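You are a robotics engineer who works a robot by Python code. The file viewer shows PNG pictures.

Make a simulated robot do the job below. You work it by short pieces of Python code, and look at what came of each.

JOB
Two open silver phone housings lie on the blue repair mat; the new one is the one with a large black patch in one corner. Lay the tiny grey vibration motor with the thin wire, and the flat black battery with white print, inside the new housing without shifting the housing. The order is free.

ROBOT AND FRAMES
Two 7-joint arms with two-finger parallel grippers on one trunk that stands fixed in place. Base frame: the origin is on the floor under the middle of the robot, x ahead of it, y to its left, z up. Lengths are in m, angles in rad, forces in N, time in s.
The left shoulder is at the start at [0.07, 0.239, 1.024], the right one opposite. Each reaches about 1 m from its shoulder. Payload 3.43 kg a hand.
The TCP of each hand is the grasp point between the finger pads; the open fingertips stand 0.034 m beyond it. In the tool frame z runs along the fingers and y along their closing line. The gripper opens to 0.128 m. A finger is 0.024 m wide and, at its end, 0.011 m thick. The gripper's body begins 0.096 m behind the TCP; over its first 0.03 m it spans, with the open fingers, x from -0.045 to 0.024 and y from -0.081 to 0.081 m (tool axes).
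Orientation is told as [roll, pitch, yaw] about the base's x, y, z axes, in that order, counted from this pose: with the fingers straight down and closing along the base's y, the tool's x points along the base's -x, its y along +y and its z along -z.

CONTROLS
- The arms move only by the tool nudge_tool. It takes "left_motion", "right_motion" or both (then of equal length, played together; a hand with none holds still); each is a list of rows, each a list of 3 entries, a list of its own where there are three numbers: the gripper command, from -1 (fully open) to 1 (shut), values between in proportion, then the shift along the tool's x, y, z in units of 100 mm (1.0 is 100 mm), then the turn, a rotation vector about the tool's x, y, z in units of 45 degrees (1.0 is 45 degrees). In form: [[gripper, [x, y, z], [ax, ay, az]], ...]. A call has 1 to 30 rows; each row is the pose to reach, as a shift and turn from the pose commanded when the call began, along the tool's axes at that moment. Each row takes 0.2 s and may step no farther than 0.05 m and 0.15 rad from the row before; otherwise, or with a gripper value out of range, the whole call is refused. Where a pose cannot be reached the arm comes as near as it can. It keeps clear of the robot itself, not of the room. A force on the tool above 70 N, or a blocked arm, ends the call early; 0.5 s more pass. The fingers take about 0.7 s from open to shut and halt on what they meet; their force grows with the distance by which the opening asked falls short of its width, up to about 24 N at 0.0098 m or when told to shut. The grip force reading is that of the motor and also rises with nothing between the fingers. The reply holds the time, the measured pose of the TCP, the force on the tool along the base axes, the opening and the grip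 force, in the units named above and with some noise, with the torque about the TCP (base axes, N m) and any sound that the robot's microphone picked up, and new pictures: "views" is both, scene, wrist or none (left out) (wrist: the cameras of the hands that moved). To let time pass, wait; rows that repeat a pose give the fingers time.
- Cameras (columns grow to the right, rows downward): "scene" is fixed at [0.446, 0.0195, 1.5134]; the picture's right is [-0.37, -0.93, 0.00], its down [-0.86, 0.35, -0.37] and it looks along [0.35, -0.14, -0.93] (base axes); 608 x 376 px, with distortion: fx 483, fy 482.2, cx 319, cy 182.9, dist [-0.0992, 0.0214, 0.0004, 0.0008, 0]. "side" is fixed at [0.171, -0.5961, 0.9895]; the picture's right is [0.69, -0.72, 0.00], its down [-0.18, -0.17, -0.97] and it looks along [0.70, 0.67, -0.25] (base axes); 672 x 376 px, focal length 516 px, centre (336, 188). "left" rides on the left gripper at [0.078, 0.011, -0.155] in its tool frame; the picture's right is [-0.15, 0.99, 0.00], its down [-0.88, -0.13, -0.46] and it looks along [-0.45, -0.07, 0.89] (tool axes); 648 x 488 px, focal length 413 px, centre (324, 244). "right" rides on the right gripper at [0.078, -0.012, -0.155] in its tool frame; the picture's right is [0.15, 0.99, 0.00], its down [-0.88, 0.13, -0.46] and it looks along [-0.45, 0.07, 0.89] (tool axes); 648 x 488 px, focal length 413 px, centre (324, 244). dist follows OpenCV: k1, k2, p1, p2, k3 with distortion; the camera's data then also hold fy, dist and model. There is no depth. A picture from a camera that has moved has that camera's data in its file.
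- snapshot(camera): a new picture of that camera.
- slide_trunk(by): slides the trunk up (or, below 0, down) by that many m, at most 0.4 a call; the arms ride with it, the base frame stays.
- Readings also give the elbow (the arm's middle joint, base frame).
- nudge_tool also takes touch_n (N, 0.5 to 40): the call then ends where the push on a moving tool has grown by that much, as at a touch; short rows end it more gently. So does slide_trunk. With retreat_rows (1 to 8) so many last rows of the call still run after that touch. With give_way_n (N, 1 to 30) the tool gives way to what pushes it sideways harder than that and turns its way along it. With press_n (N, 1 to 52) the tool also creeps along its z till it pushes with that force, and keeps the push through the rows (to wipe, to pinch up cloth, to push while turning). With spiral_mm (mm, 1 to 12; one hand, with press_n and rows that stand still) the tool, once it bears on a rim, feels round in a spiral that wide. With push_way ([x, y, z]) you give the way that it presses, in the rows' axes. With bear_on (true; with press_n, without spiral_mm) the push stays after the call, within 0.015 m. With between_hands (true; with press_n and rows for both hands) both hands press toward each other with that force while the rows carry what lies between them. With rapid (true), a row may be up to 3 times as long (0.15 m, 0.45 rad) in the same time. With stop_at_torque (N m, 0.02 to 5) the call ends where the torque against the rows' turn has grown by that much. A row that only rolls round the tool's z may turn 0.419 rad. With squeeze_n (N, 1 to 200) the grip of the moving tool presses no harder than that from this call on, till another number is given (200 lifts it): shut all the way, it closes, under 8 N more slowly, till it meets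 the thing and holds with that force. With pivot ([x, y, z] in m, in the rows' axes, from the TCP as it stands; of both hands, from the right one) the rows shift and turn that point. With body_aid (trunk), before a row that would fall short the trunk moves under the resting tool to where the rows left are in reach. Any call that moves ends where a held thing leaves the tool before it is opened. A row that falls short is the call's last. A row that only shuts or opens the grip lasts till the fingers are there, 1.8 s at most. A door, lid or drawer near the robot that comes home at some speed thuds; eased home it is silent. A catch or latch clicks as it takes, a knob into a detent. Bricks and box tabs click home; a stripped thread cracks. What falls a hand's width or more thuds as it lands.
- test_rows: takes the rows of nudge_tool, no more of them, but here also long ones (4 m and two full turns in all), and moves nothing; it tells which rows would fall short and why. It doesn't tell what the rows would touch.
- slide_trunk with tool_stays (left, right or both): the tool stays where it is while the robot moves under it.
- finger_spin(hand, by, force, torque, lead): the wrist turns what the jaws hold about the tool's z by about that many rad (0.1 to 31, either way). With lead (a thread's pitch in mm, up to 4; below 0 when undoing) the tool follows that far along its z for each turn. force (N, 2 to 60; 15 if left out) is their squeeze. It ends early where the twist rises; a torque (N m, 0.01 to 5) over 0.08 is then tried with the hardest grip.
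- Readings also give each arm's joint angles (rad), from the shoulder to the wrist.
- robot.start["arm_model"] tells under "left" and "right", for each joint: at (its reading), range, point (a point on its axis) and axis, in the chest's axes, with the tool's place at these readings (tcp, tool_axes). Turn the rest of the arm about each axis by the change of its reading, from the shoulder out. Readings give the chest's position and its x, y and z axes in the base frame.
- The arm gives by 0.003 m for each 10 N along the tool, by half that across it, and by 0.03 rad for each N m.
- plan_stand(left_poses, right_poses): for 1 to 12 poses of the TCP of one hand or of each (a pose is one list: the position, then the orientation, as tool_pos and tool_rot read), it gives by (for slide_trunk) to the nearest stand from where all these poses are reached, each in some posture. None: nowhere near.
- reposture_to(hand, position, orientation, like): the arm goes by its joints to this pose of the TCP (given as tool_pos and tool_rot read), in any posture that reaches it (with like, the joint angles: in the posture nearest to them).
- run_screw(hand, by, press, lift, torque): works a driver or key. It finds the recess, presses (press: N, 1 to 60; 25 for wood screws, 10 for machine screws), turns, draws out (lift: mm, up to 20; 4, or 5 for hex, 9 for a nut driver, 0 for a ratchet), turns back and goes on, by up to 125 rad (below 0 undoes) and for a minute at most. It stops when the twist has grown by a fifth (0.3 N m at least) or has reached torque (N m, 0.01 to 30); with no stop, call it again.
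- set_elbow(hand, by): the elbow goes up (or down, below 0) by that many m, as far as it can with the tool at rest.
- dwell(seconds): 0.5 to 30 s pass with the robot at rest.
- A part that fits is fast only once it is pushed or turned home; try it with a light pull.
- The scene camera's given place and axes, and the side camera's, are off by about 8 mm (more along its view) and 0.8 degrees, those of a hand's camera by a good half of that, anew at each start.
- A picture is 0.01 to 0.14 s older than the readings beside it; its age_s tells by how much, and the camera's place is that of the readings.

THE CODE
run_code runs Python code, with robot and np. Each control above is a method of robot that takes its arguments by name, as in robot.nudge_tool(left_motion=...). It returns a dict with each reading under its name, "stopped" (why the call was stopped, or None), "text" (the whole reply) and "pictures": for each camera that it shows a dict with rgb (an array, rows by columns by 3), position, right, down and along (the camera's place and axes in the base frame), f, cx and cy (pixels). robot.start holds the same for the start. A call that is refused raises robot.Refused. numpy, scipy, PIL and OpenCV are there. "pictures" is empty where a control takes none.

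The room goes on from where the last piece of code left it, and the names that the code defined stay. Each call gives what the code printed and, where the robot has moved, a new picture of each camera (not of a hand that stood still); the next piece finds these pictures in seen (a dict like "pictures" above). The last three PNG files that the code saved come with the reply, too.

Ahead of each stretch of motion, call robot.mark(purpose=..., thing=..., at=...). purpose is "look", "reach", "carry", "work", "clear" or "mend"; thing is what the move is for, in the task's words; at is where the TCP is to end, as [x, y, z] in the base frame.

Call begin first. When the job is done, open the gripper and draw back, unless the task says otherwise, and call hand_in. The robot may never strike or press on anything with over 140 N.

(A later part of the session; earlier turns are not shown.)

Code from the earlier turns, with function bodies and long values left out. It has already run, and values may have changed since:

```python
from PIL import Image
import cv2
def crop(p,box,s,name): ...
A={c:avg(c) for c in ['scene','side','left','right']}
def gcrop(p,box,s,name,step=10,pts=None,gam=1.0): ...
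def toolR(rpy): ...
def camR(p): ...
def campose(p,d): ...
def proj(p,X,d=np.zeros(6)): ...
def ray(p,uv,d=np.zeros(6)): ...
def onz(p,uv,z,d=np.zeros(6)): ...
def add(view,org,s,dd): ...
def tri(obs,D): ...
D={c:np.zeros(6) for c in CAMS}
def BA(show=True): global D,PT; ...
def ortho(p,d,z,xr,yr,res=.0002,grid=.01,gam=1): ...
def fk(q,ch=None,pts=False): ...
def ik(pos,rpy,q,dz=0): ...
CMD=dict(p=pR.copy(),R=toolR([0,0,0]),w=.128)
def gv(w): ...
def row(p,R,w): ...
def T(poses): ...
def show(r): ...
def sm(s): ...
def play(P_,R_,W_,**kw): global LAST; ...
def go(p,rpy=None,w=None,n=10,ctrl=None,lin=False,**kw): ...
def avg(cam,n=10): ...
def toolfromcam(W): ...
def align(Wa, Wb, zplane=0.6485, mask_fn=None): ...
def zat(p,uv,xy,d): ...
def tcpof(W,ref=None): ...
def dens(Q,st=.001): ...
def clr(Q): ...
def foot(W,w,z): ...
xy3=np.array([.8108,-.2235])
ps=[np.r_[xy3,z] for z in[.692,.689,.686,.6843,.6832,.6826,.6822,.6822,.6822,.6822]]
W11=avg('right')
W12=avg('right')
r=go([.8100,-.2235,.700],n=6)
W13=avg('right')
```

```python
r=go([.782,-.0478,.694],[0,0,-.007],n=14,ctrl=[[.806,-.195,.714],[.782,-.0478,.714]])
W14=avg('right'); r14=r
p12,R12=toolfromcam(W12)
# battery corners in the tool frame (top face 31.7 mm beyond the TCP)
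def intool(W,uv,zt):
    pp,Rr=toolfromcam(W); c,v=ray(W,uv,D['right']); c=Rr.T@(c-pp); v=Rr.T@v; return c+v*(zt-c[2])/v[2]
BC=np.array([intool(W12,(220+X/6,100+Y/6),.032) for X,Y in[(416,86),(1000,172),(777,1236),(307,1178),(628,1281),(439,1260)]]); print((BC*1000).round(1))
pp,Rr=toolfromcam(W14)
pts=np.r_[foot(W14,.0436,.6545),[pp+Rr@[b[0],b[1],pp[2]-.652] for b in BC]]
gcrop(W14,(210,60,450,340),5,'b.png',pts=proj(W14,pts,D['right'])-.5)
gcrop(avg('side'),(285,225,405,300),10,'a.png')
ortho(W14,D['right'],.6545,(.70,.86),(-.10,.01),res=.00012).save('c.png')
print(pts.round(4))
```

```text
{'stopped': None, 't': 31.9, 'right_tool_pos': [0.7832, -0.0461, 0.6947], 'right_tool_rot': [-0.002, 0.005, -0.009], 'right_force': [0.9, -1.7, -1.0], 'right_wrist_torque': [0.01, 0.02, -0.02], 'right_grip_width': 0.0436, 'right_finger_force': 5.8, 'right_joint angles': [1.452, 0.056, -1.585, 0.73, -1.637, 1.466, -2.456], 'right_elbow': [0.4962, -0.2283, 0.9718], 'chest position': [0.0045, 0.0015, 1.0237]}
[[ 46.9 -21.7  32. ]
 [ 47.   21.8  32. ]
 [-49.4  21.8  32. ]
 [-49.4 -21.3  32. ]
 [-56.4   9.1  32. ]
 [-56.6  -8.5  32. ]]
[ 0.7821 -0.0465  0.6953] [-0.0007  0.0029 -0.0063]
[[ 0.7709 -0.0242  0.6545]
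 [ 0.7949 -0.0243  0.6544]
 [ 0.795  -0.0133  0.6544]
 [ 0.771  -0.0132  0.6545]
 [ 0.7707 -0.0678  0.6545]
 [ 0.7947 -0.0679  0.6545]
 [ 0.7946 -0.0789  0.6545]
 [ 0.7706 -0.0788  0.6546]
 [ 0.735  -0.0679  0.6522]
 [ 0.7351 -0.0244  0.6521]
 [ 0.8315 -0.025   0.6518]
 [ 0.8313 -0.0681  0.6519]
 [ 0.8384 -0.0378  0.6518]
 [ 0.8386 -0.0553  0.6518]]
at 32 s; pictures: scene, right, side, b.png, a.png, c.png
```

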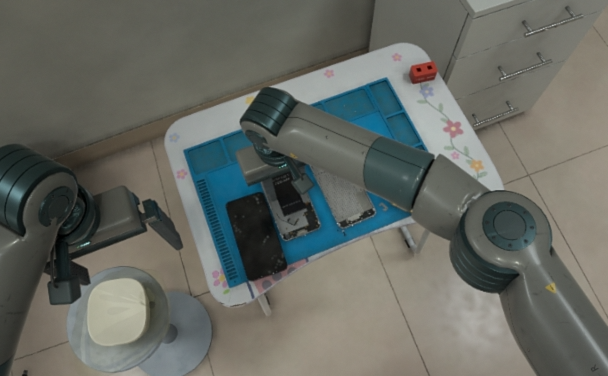

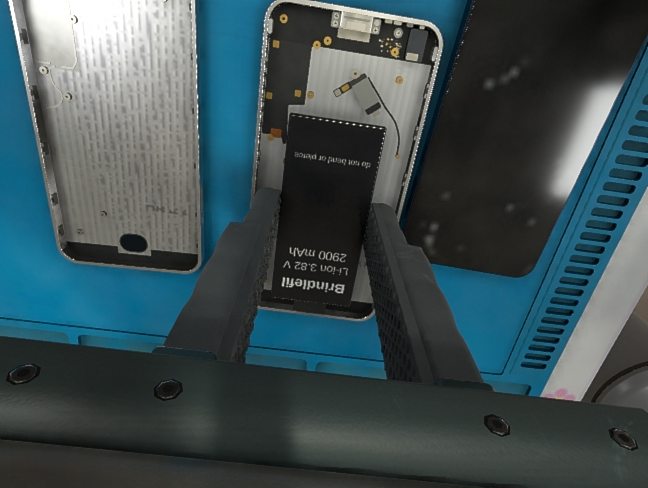

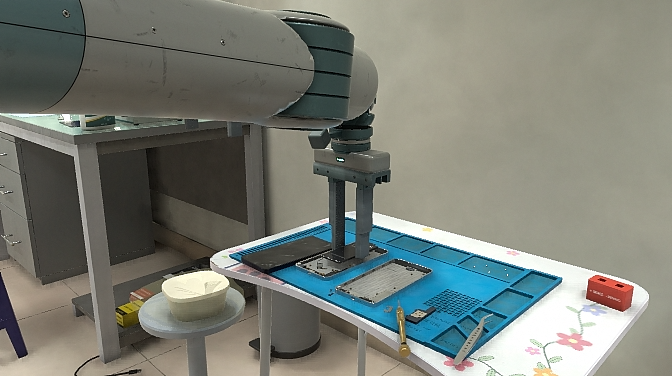

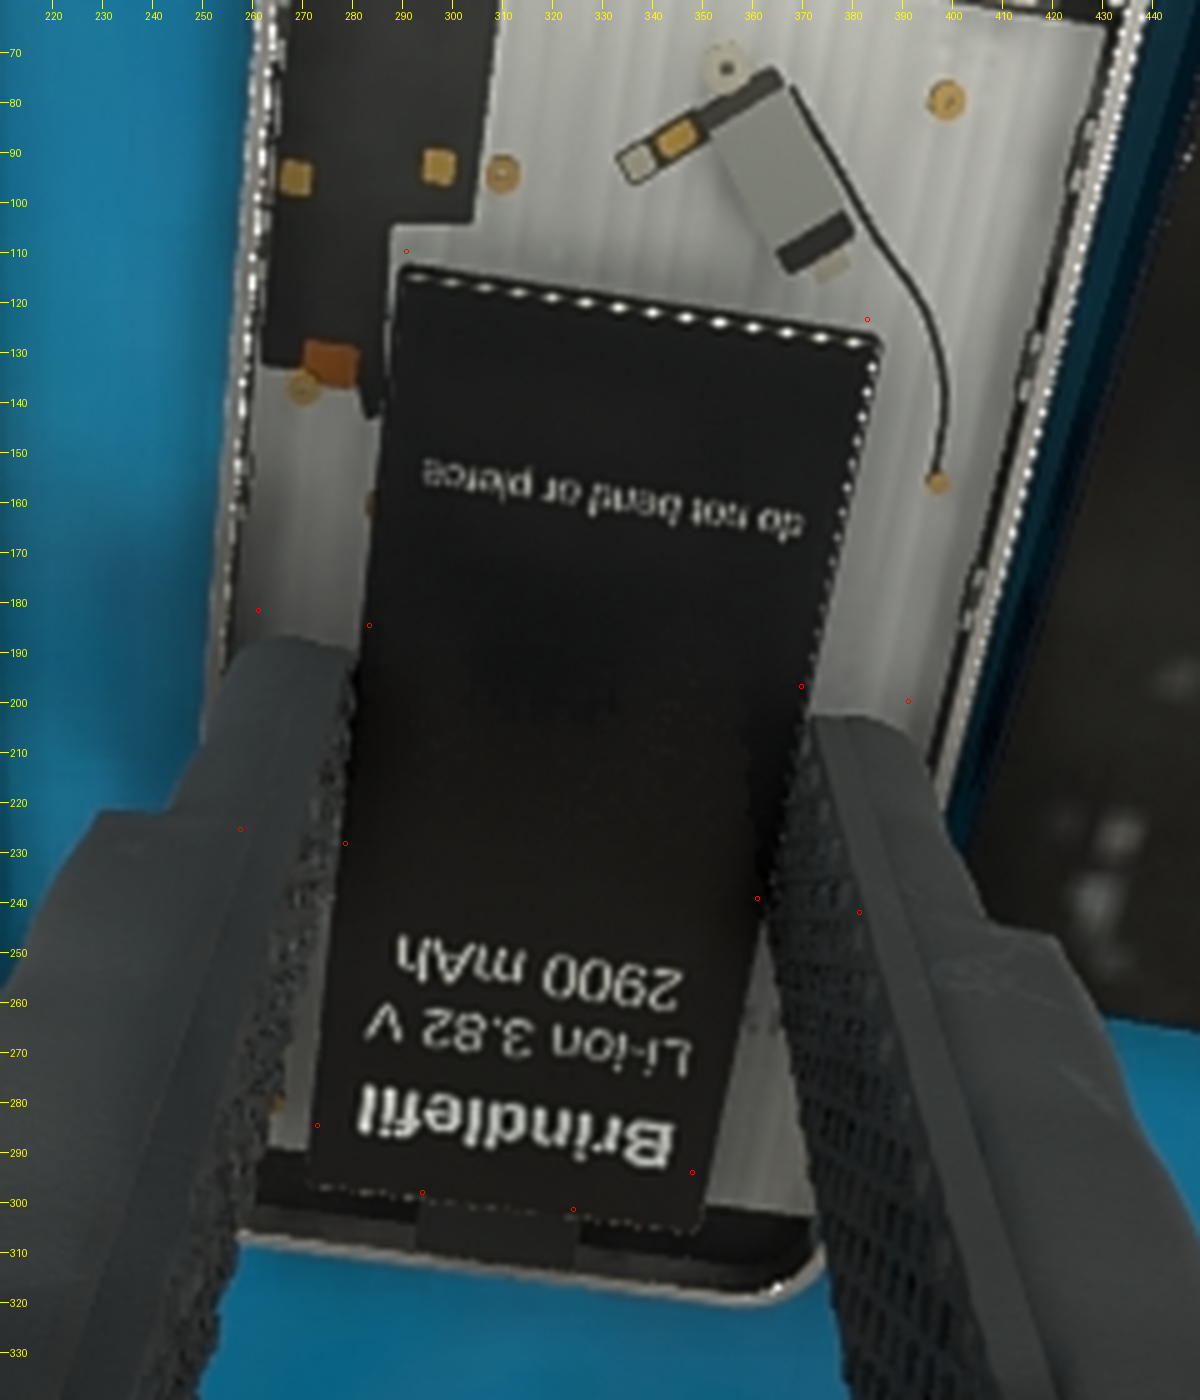

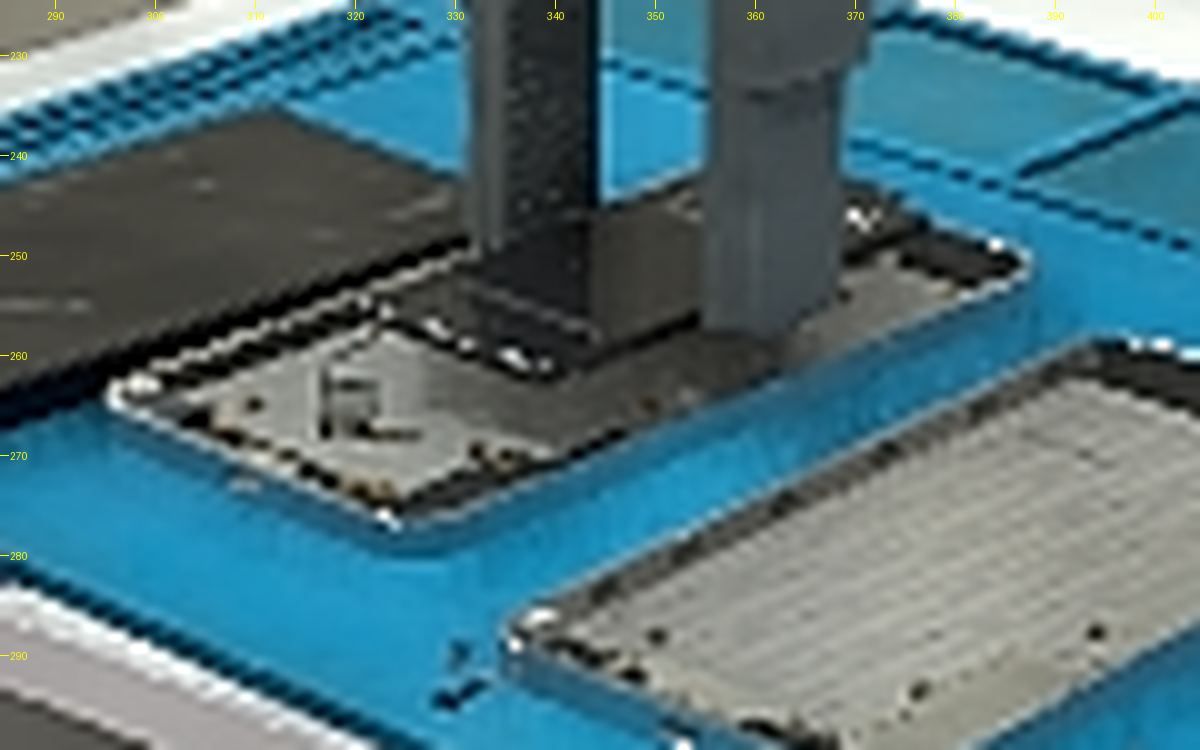

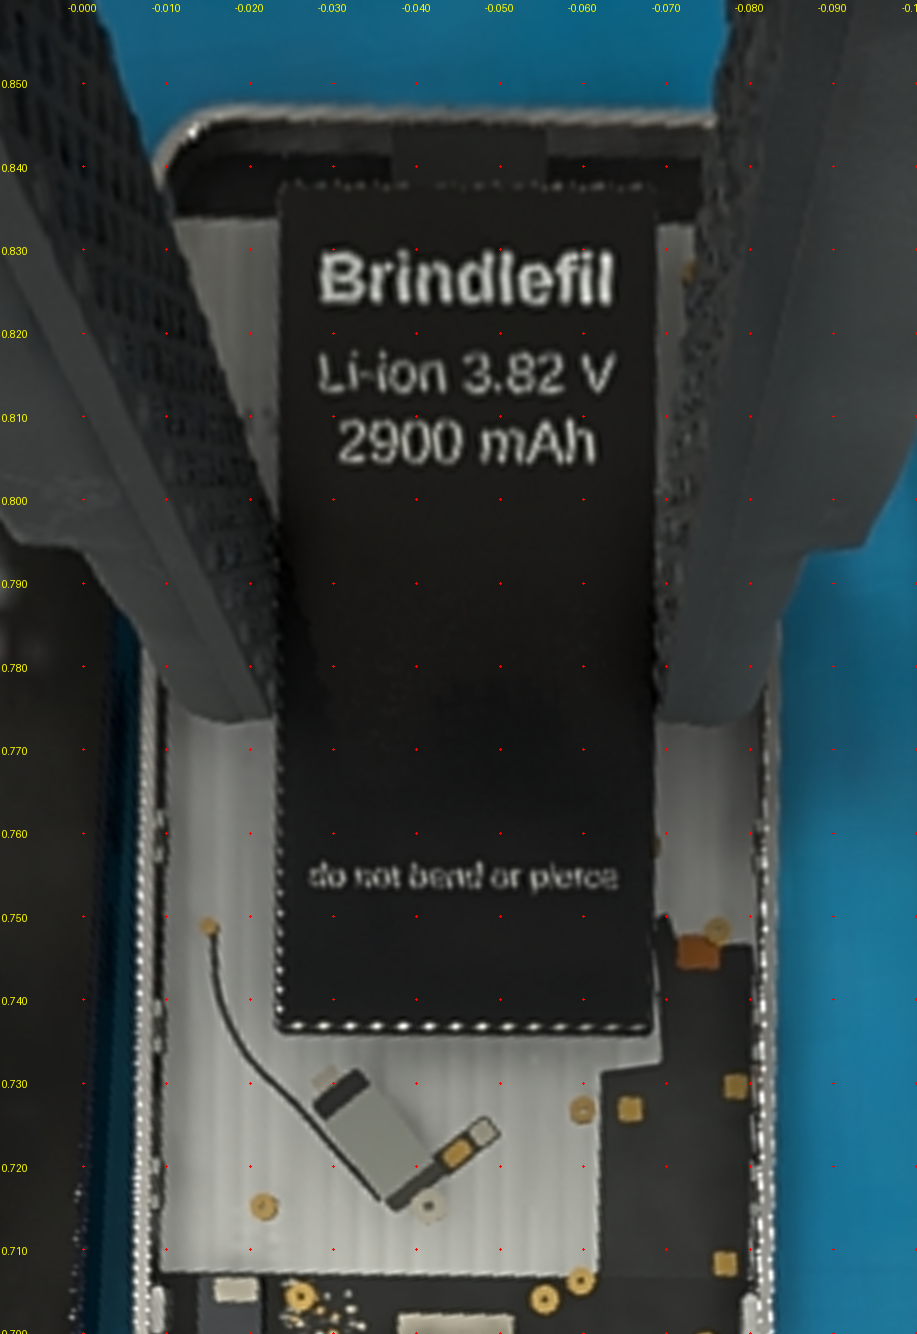

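```python
r=go([.782,-.0465,.6865],[0,0,-.012],n=6,ctrl=[[.782,-.0465,.692]],touch_n=4)
W15=avg('right'); r15=r
pts=foot(W15,.047,.6545)
gcrop(W15,(235,150,415,240),8,'b.png',pts=proj(W15,pts,D['right'])-.5,gam=.7)
gcrop(avg('side'),(285,225,405,300),10,'a.png')
ortho(W15,D['right'],.654,(.70,.86),(-.10,.01),res=.00012,gam=.7).save('c.png')
```

```text
{'stopped': None, 't': 33.5, 'right_tool_pos': [0.7819, -0.0445, 0.6865], 'right_tool_rot': [-0.003, 0.005, -0.01], 'right_force': [-0.3, 0.0, -0.8], 'right_wrist_torque': [0.01, 0.01, 0.0], 'right_grip_width': 0.0436, 'right_finger_force': 5.8, 'right_joint angles': [1.442, 0.051, -1.588, 0.719, -1.641, 1.457, -2.457], 'right_elbow': [0.4972, -0.2295, 0.9654], 'chest position': [0.0045, 0.0015, 1.0237]}
[ 0.7806 -0.0455  0.6871] [-0.0011  0.0043 -0.0084]
at 34 s; pictures: scene, right, side, b.png, a.png, c.png
```

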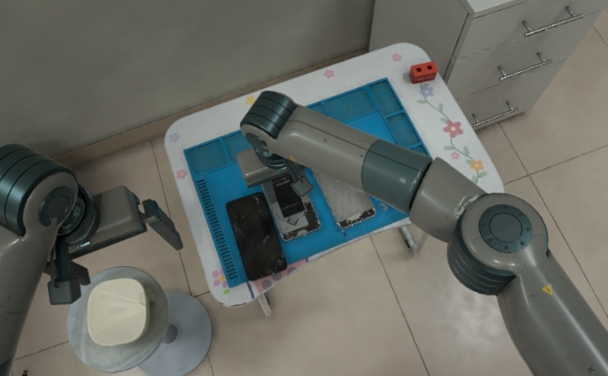

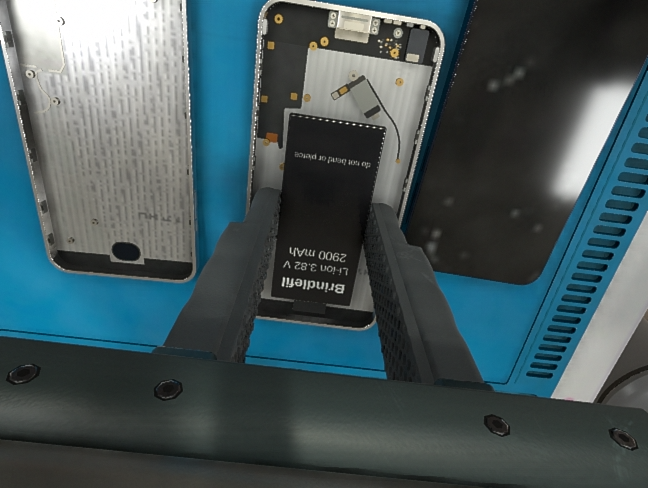

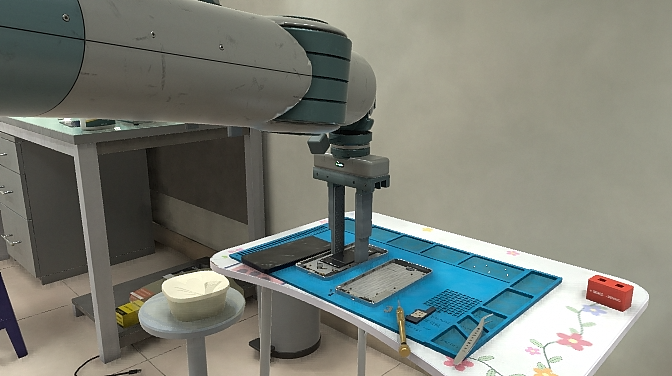

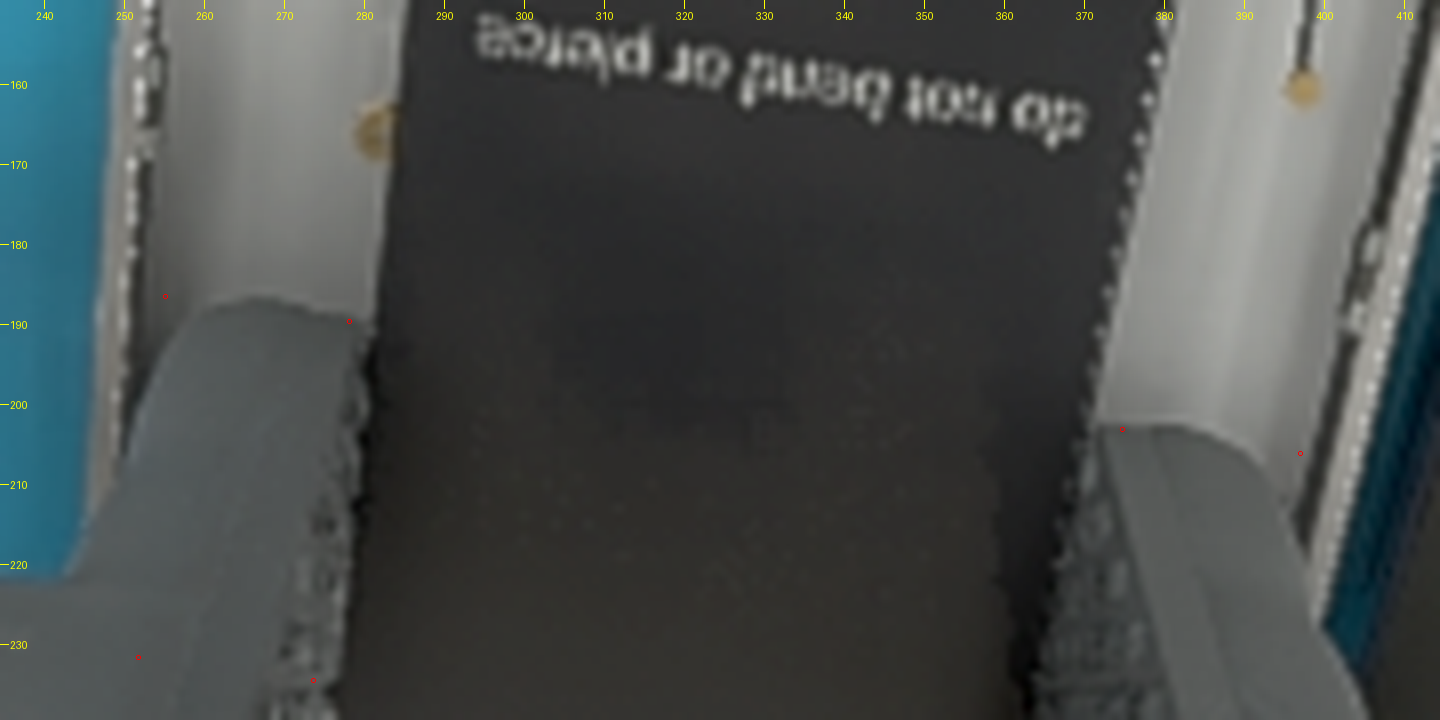

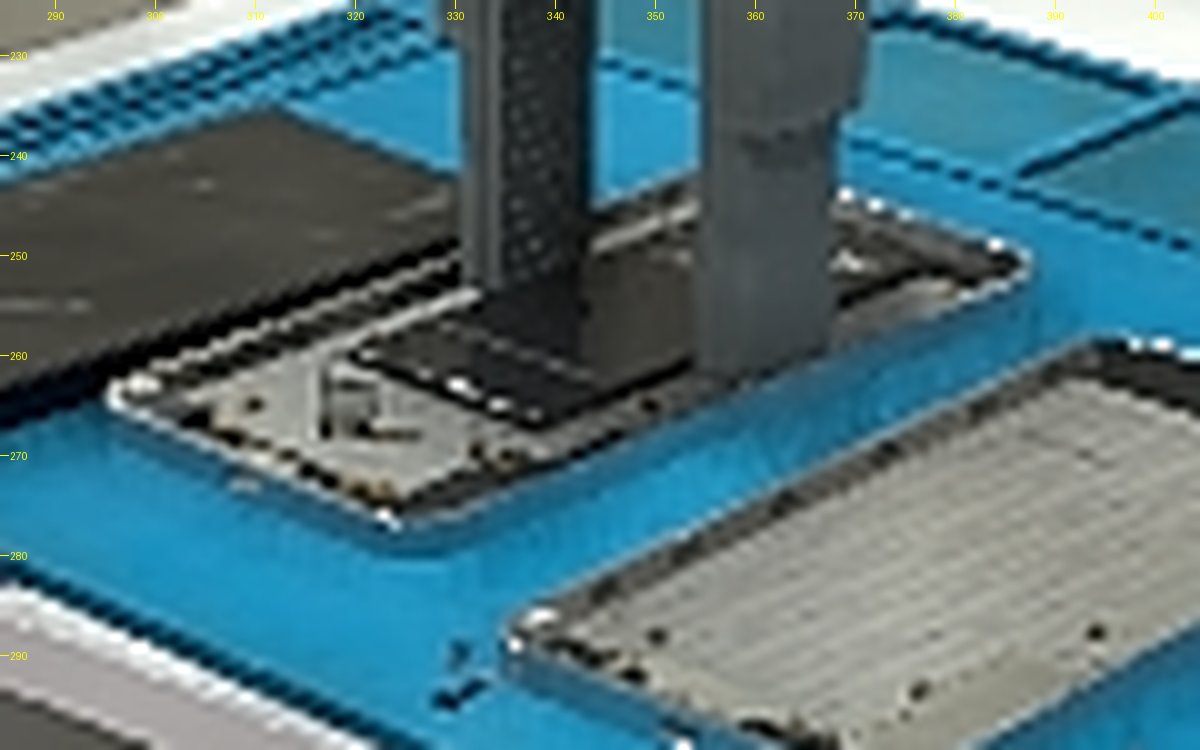

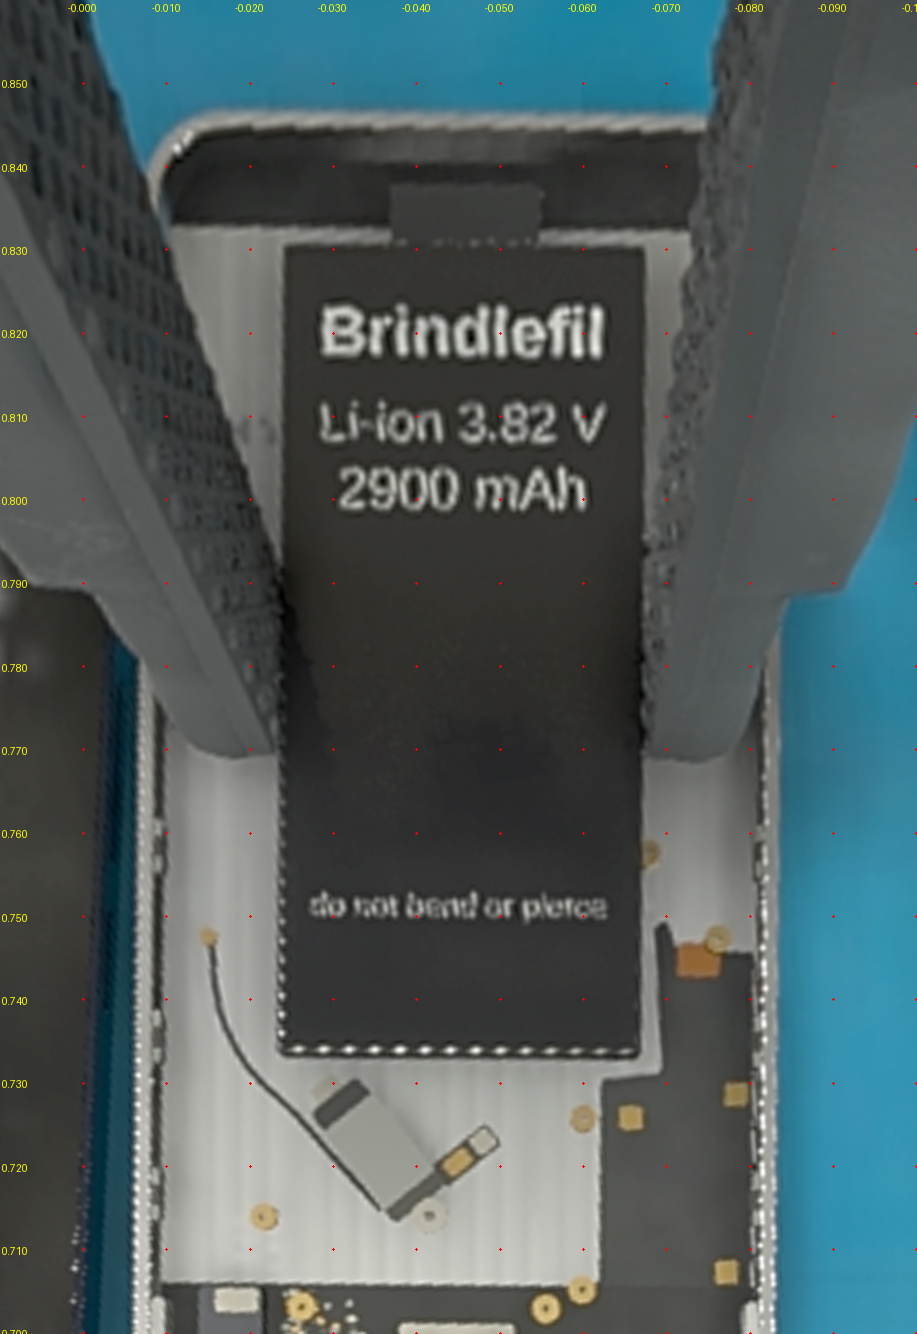

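```python
xy4=np.array([.7823,-.0463])
ps=[np.r_[xy4,z] for z in[.6857,.685,.6845,.6841,.6841,.6841,.6841]]
r=play(ps,[CMD['R']]*len(ps),[0]*len(ps),touch_n=4)
W16=avg('right'); r16=r
pts=foot(W16,.047,.654)
gcrop(W16,(220,100,440,320),6,'b.png',pts=proj(W16,pts,D['right'])-.5)
gcrop(avg('side'),(285,225,405,300),10,'a.png')
ortho(W16,D['right'],.653,(.70,.86),(-.10,.01),res=.00012,gam=.7).save('c.png')
```

```text
{'stopped': None, 't': 35.1, 'right_tool_pos': [0.7821, -0.0454, 0.6849], 'right_tool_rot': [-0.004, 0.001, -0.011], 'right_force': [-0.8, 0.3, 2.5], 'right_mean force': [-0.67, -0.62, 2.68], 'right_wrist_torque': [-0.06, -0.04, -0.06], 'right_grip_width': 0.0436, 'right_finger_force': 6.1, 'right_joint angles': [1.44, 0.047, -1.59, 0.712, -1.642, 1.456, -2.461], 'right_elbow': [0.495, -0.2266, 0.9664], 'chest position': [0.0041, 0.0015, 1.0237]}
[ 0.7815 -0.0452  0.6869] [-0.0011  0.002  -0.0078]
at 35 s; pictures: scene, side, b.png, a.png, c.png
```

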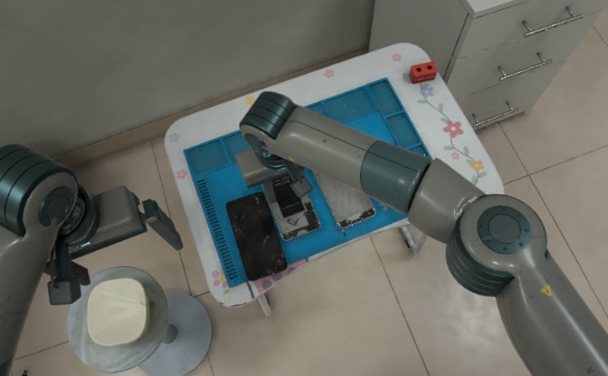

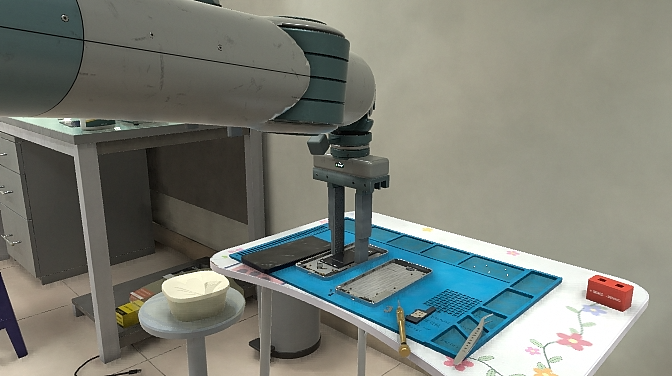

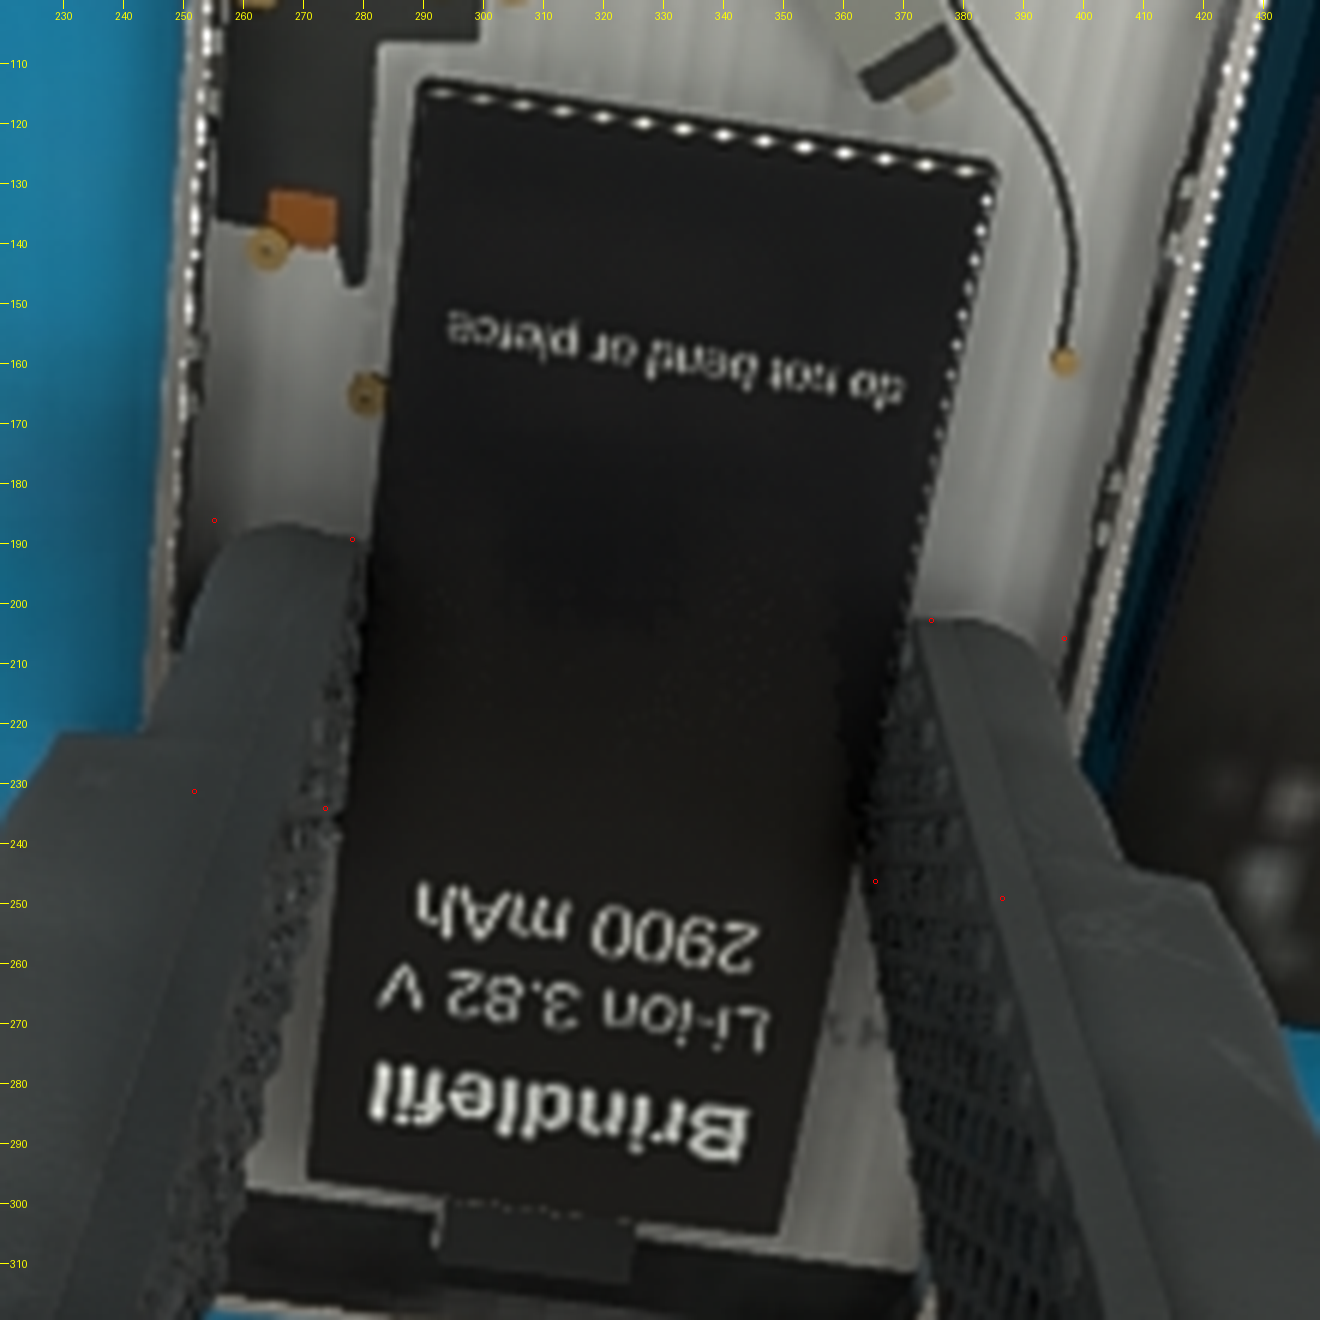

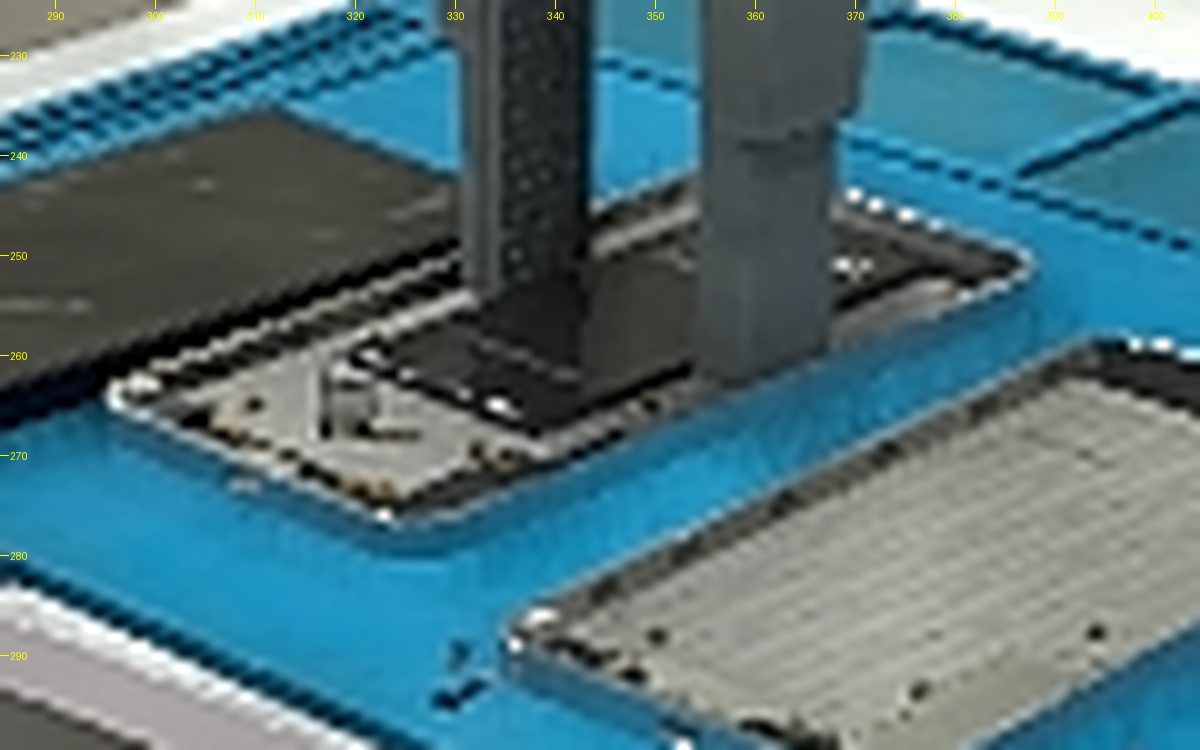

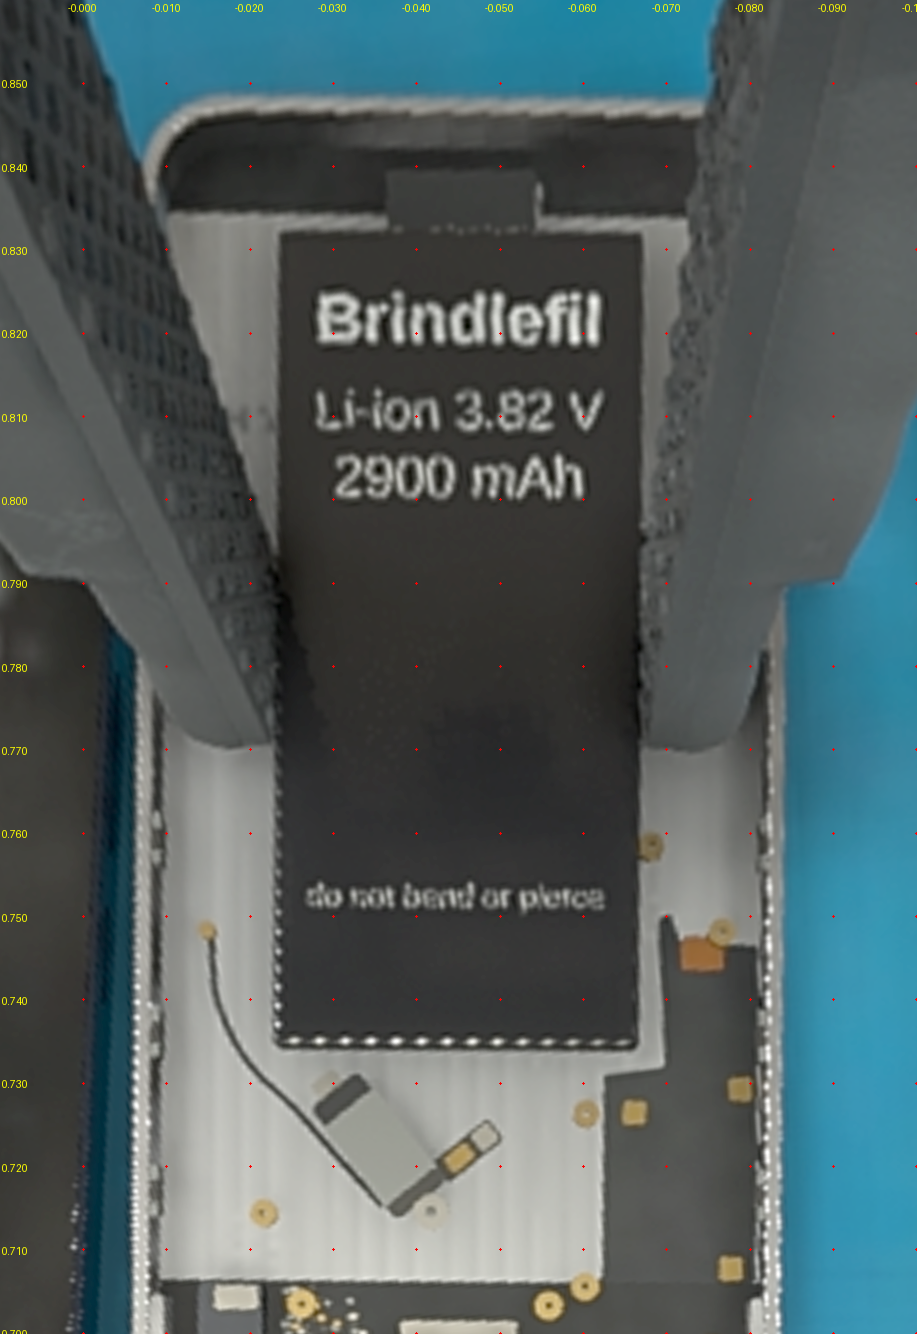

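```python
robot.mark(purpose='clear',thing='battery',at=[.7823,-.0463,.70])
zs=[.6853,.6857,.6857,.6857,.6857]; ws=[0,0,.0473,.0473,.0473]
r=play([np.r_[xy4,z] for z in zs],[CMD['R']]*len(zs),ws)
W17=avg('right')
gcrop(W17,(220,100,440,320),6,'b.png')
gcrop(avg('side'),(285,225,405,300),10,'a.png')
```

```text
{'stopped': None, 't': 36.2, 'right_tool_pos': [0.7813, -0.0464, 0.6857], 'right_tool_rot': [-0.004, 0.003, -0.011], 'right_force': [-0.1, 0.7, -0.9], 'right_mean force': [-0.04, 0.08, -0.07], 'right_wrist_torque': [0.0, 0.02, 0.02], 'right_grip_width': 0.0477, 'right_finger_force': 0.0, 'right_joint angles': [1.442, 0.049, -1.59, 0.716, -1.641, 1.457, -2.459], 'right_elbow': [0.4982, -0.2281, 0.9667], 'chest position': [0.0044, 0.0015, 1.0237]}
at 36 s; pictures: scene, right, side, b.png, a.png
```

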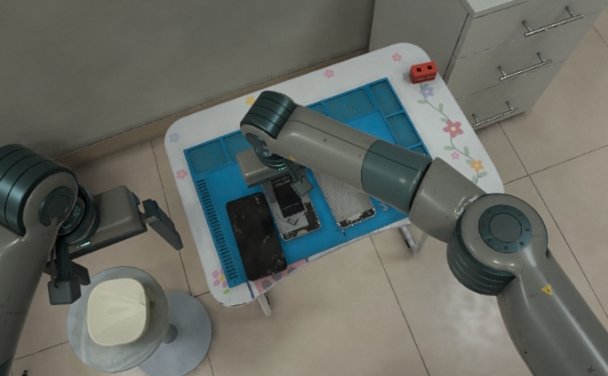

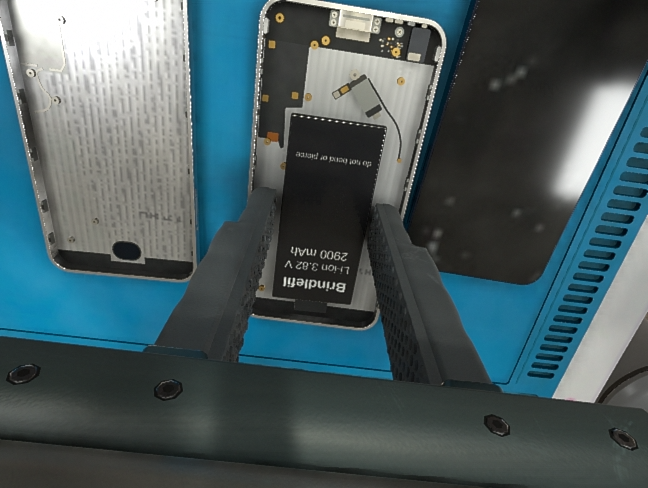

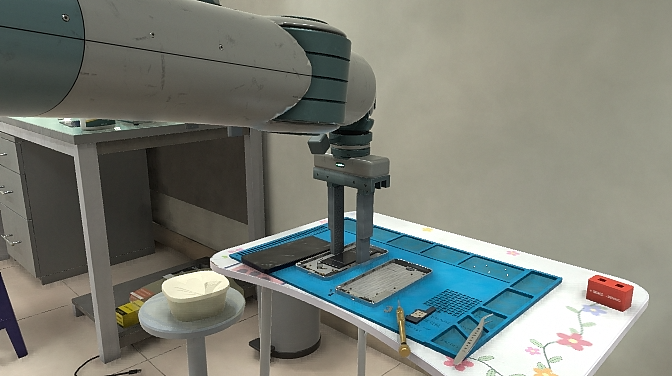

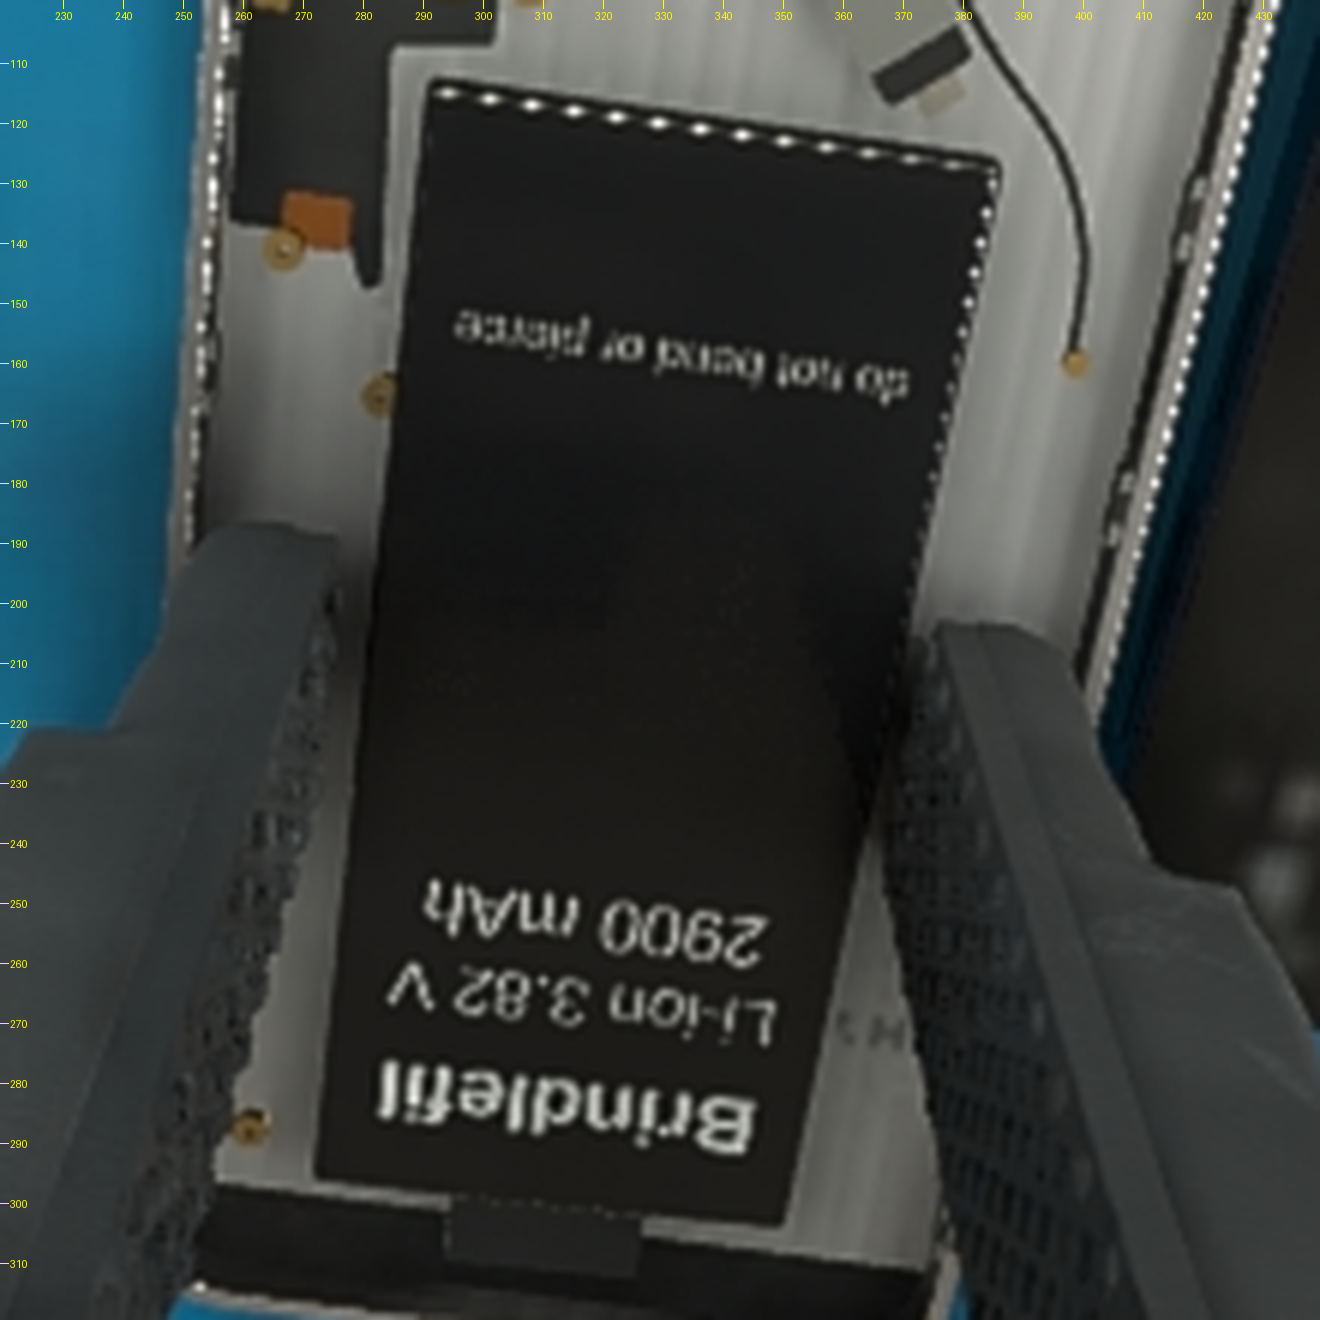

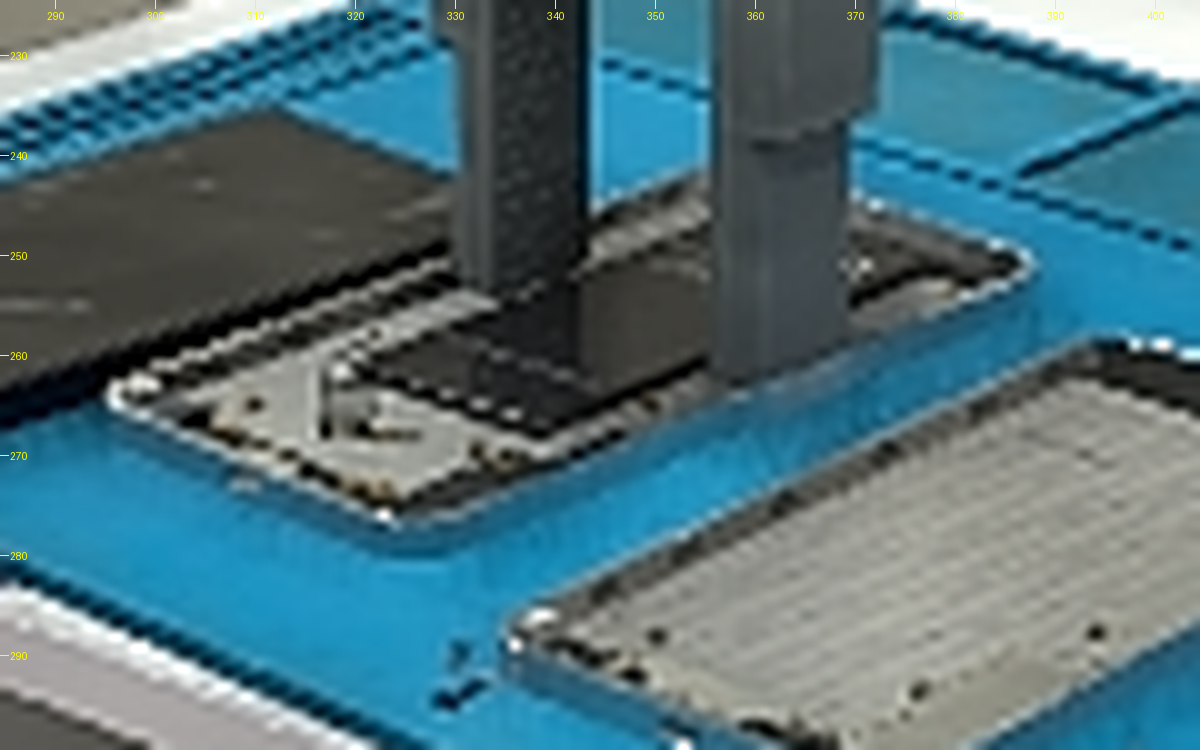

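```python
end=np.array([.68,-.20,.85])
robot.mark(purpose='clear',thing='battery',at=end.tolist())
b=np.array([.7823,-.0460])
ps=[np.r_[b,z] for z in[.687,.6895,.6935,.699,.707]]; ws=[.0473]*5
a=ps[-1]; c=np.r_[b,.78]
for i in range(1,11):
    u=i/10; s=.6*u*(1-u)**2+sm(u); ps.append((1-s)**2*a+2*s*(1-s)*c+s*s*end); ws.append(.0473+(.128-.0473)*s)
r=play(ps,[CMD['R']]*len(ps),ws)
E={c:avg(c) for c in['scene','side','right','left']}
im=Image.new('RGB',(1500,900))
for i,p in enumerate([(A['scene'],'scene'),(E['scene'],'scene'),(E['right'],'right')]): im.paste(ortho(p[0],D[p[1]],.652,(.675,.855),(-.095,.005)),(500*i,0))
im.save('a.png')
gcrop(E['side'],(285,225,405,300),10,'b.png')
gcrop(E['left'],(0,140,160,300),7,'c.png')
# housing shift, from the left hand's camera and the fixed ones
def shift(cam,box):
    g=lambda p: cv2.cvtColor(p['rgb'],cv2.COLOR_RGB2GRAY).astype(np.float32)[box[1]:box[3],box[0]:box[2]]
    cc,M=cv2.findTransformECC(g(A[cam]),g(E[cam]),np.eye(2,3,dtype=np.float32),cv2.MOTION_TRANSLATION); return round(cc,3),M[:,2].round(2)
print('scene near end',shift('scene',(286,226,324,244)),'far end',shift('scene',(254,154,296,164)),'old',shift('scene',(336,208,380,230)),'ref',shift('scene',(400,110,440,170)))
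print('left near end',shift('left',(20,155,90,176)),'ref',shift('left',(170,85,240,140)))
```

```text
{'stopped': None, 't': 40.5, 'right_tool_pos': [0.6791, -0.1986, 0.8501], 'right_tool_rot': [0.004, 0.001, -0.012], 'right_force': [0.5, -0.8, 0.2], 'right_wrist_torque': [0.02, 0.04, 0.0], 'right_grip_width': 0.1255, 'right_finger_force': 0.1, 'right_joint angles': [1.641, 0.578, -1.504, 1.491, -1.522, 1.674, -2.213], 'right_elbow': [0.4456, -0.4463, 1.0537], 'chest position': [0.0041, 0.0006, 1.0237]}
Traceback (most recent call last):
  File "code31", line 20, in <module>
    print('scene near end',shift('scene',(286,226,324,244)),'far end',shift('scene',(254,154,296,164)),'old',shift('scene',(336,208,380,230)),'ref',shift('scene',(400,110,440,170)))
                                                                                                                                                    ~~~~~^^^^^^^^^^^^^^^^^^^^^^^^^^^
  File "code31", line 19, in shift
    cc,M=cv2.findTransformECC(g(A[cam]),g(E[cam]),np.eye(2,3,dtype=np.float32),cv2.MOTION_TRANSLATION); return round(cc,3),M[:,2].round(2)
         ~~~~~~~~~~~~~~~~~~~~^^^^^^^^^^^^^^^^^^^^^^^^^^^^^^^^^^^^^^^^^^^^^^^^^^^^^^^^^^^^^^^^^^^^^^^^^
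cv2.error: OpenCV(4.12.0) /io/opencv/modules/video/src/ecc.cpp:589: error: (-7:Iterations do not converge) The algorithm stopped before its convergence. The correlation is going to be minimized. Images may be uncorrelated or non-overlapped in function 'findTransformECC'
at 41 s; pictures: scene, right, side, a.png, b.png, c.png
```

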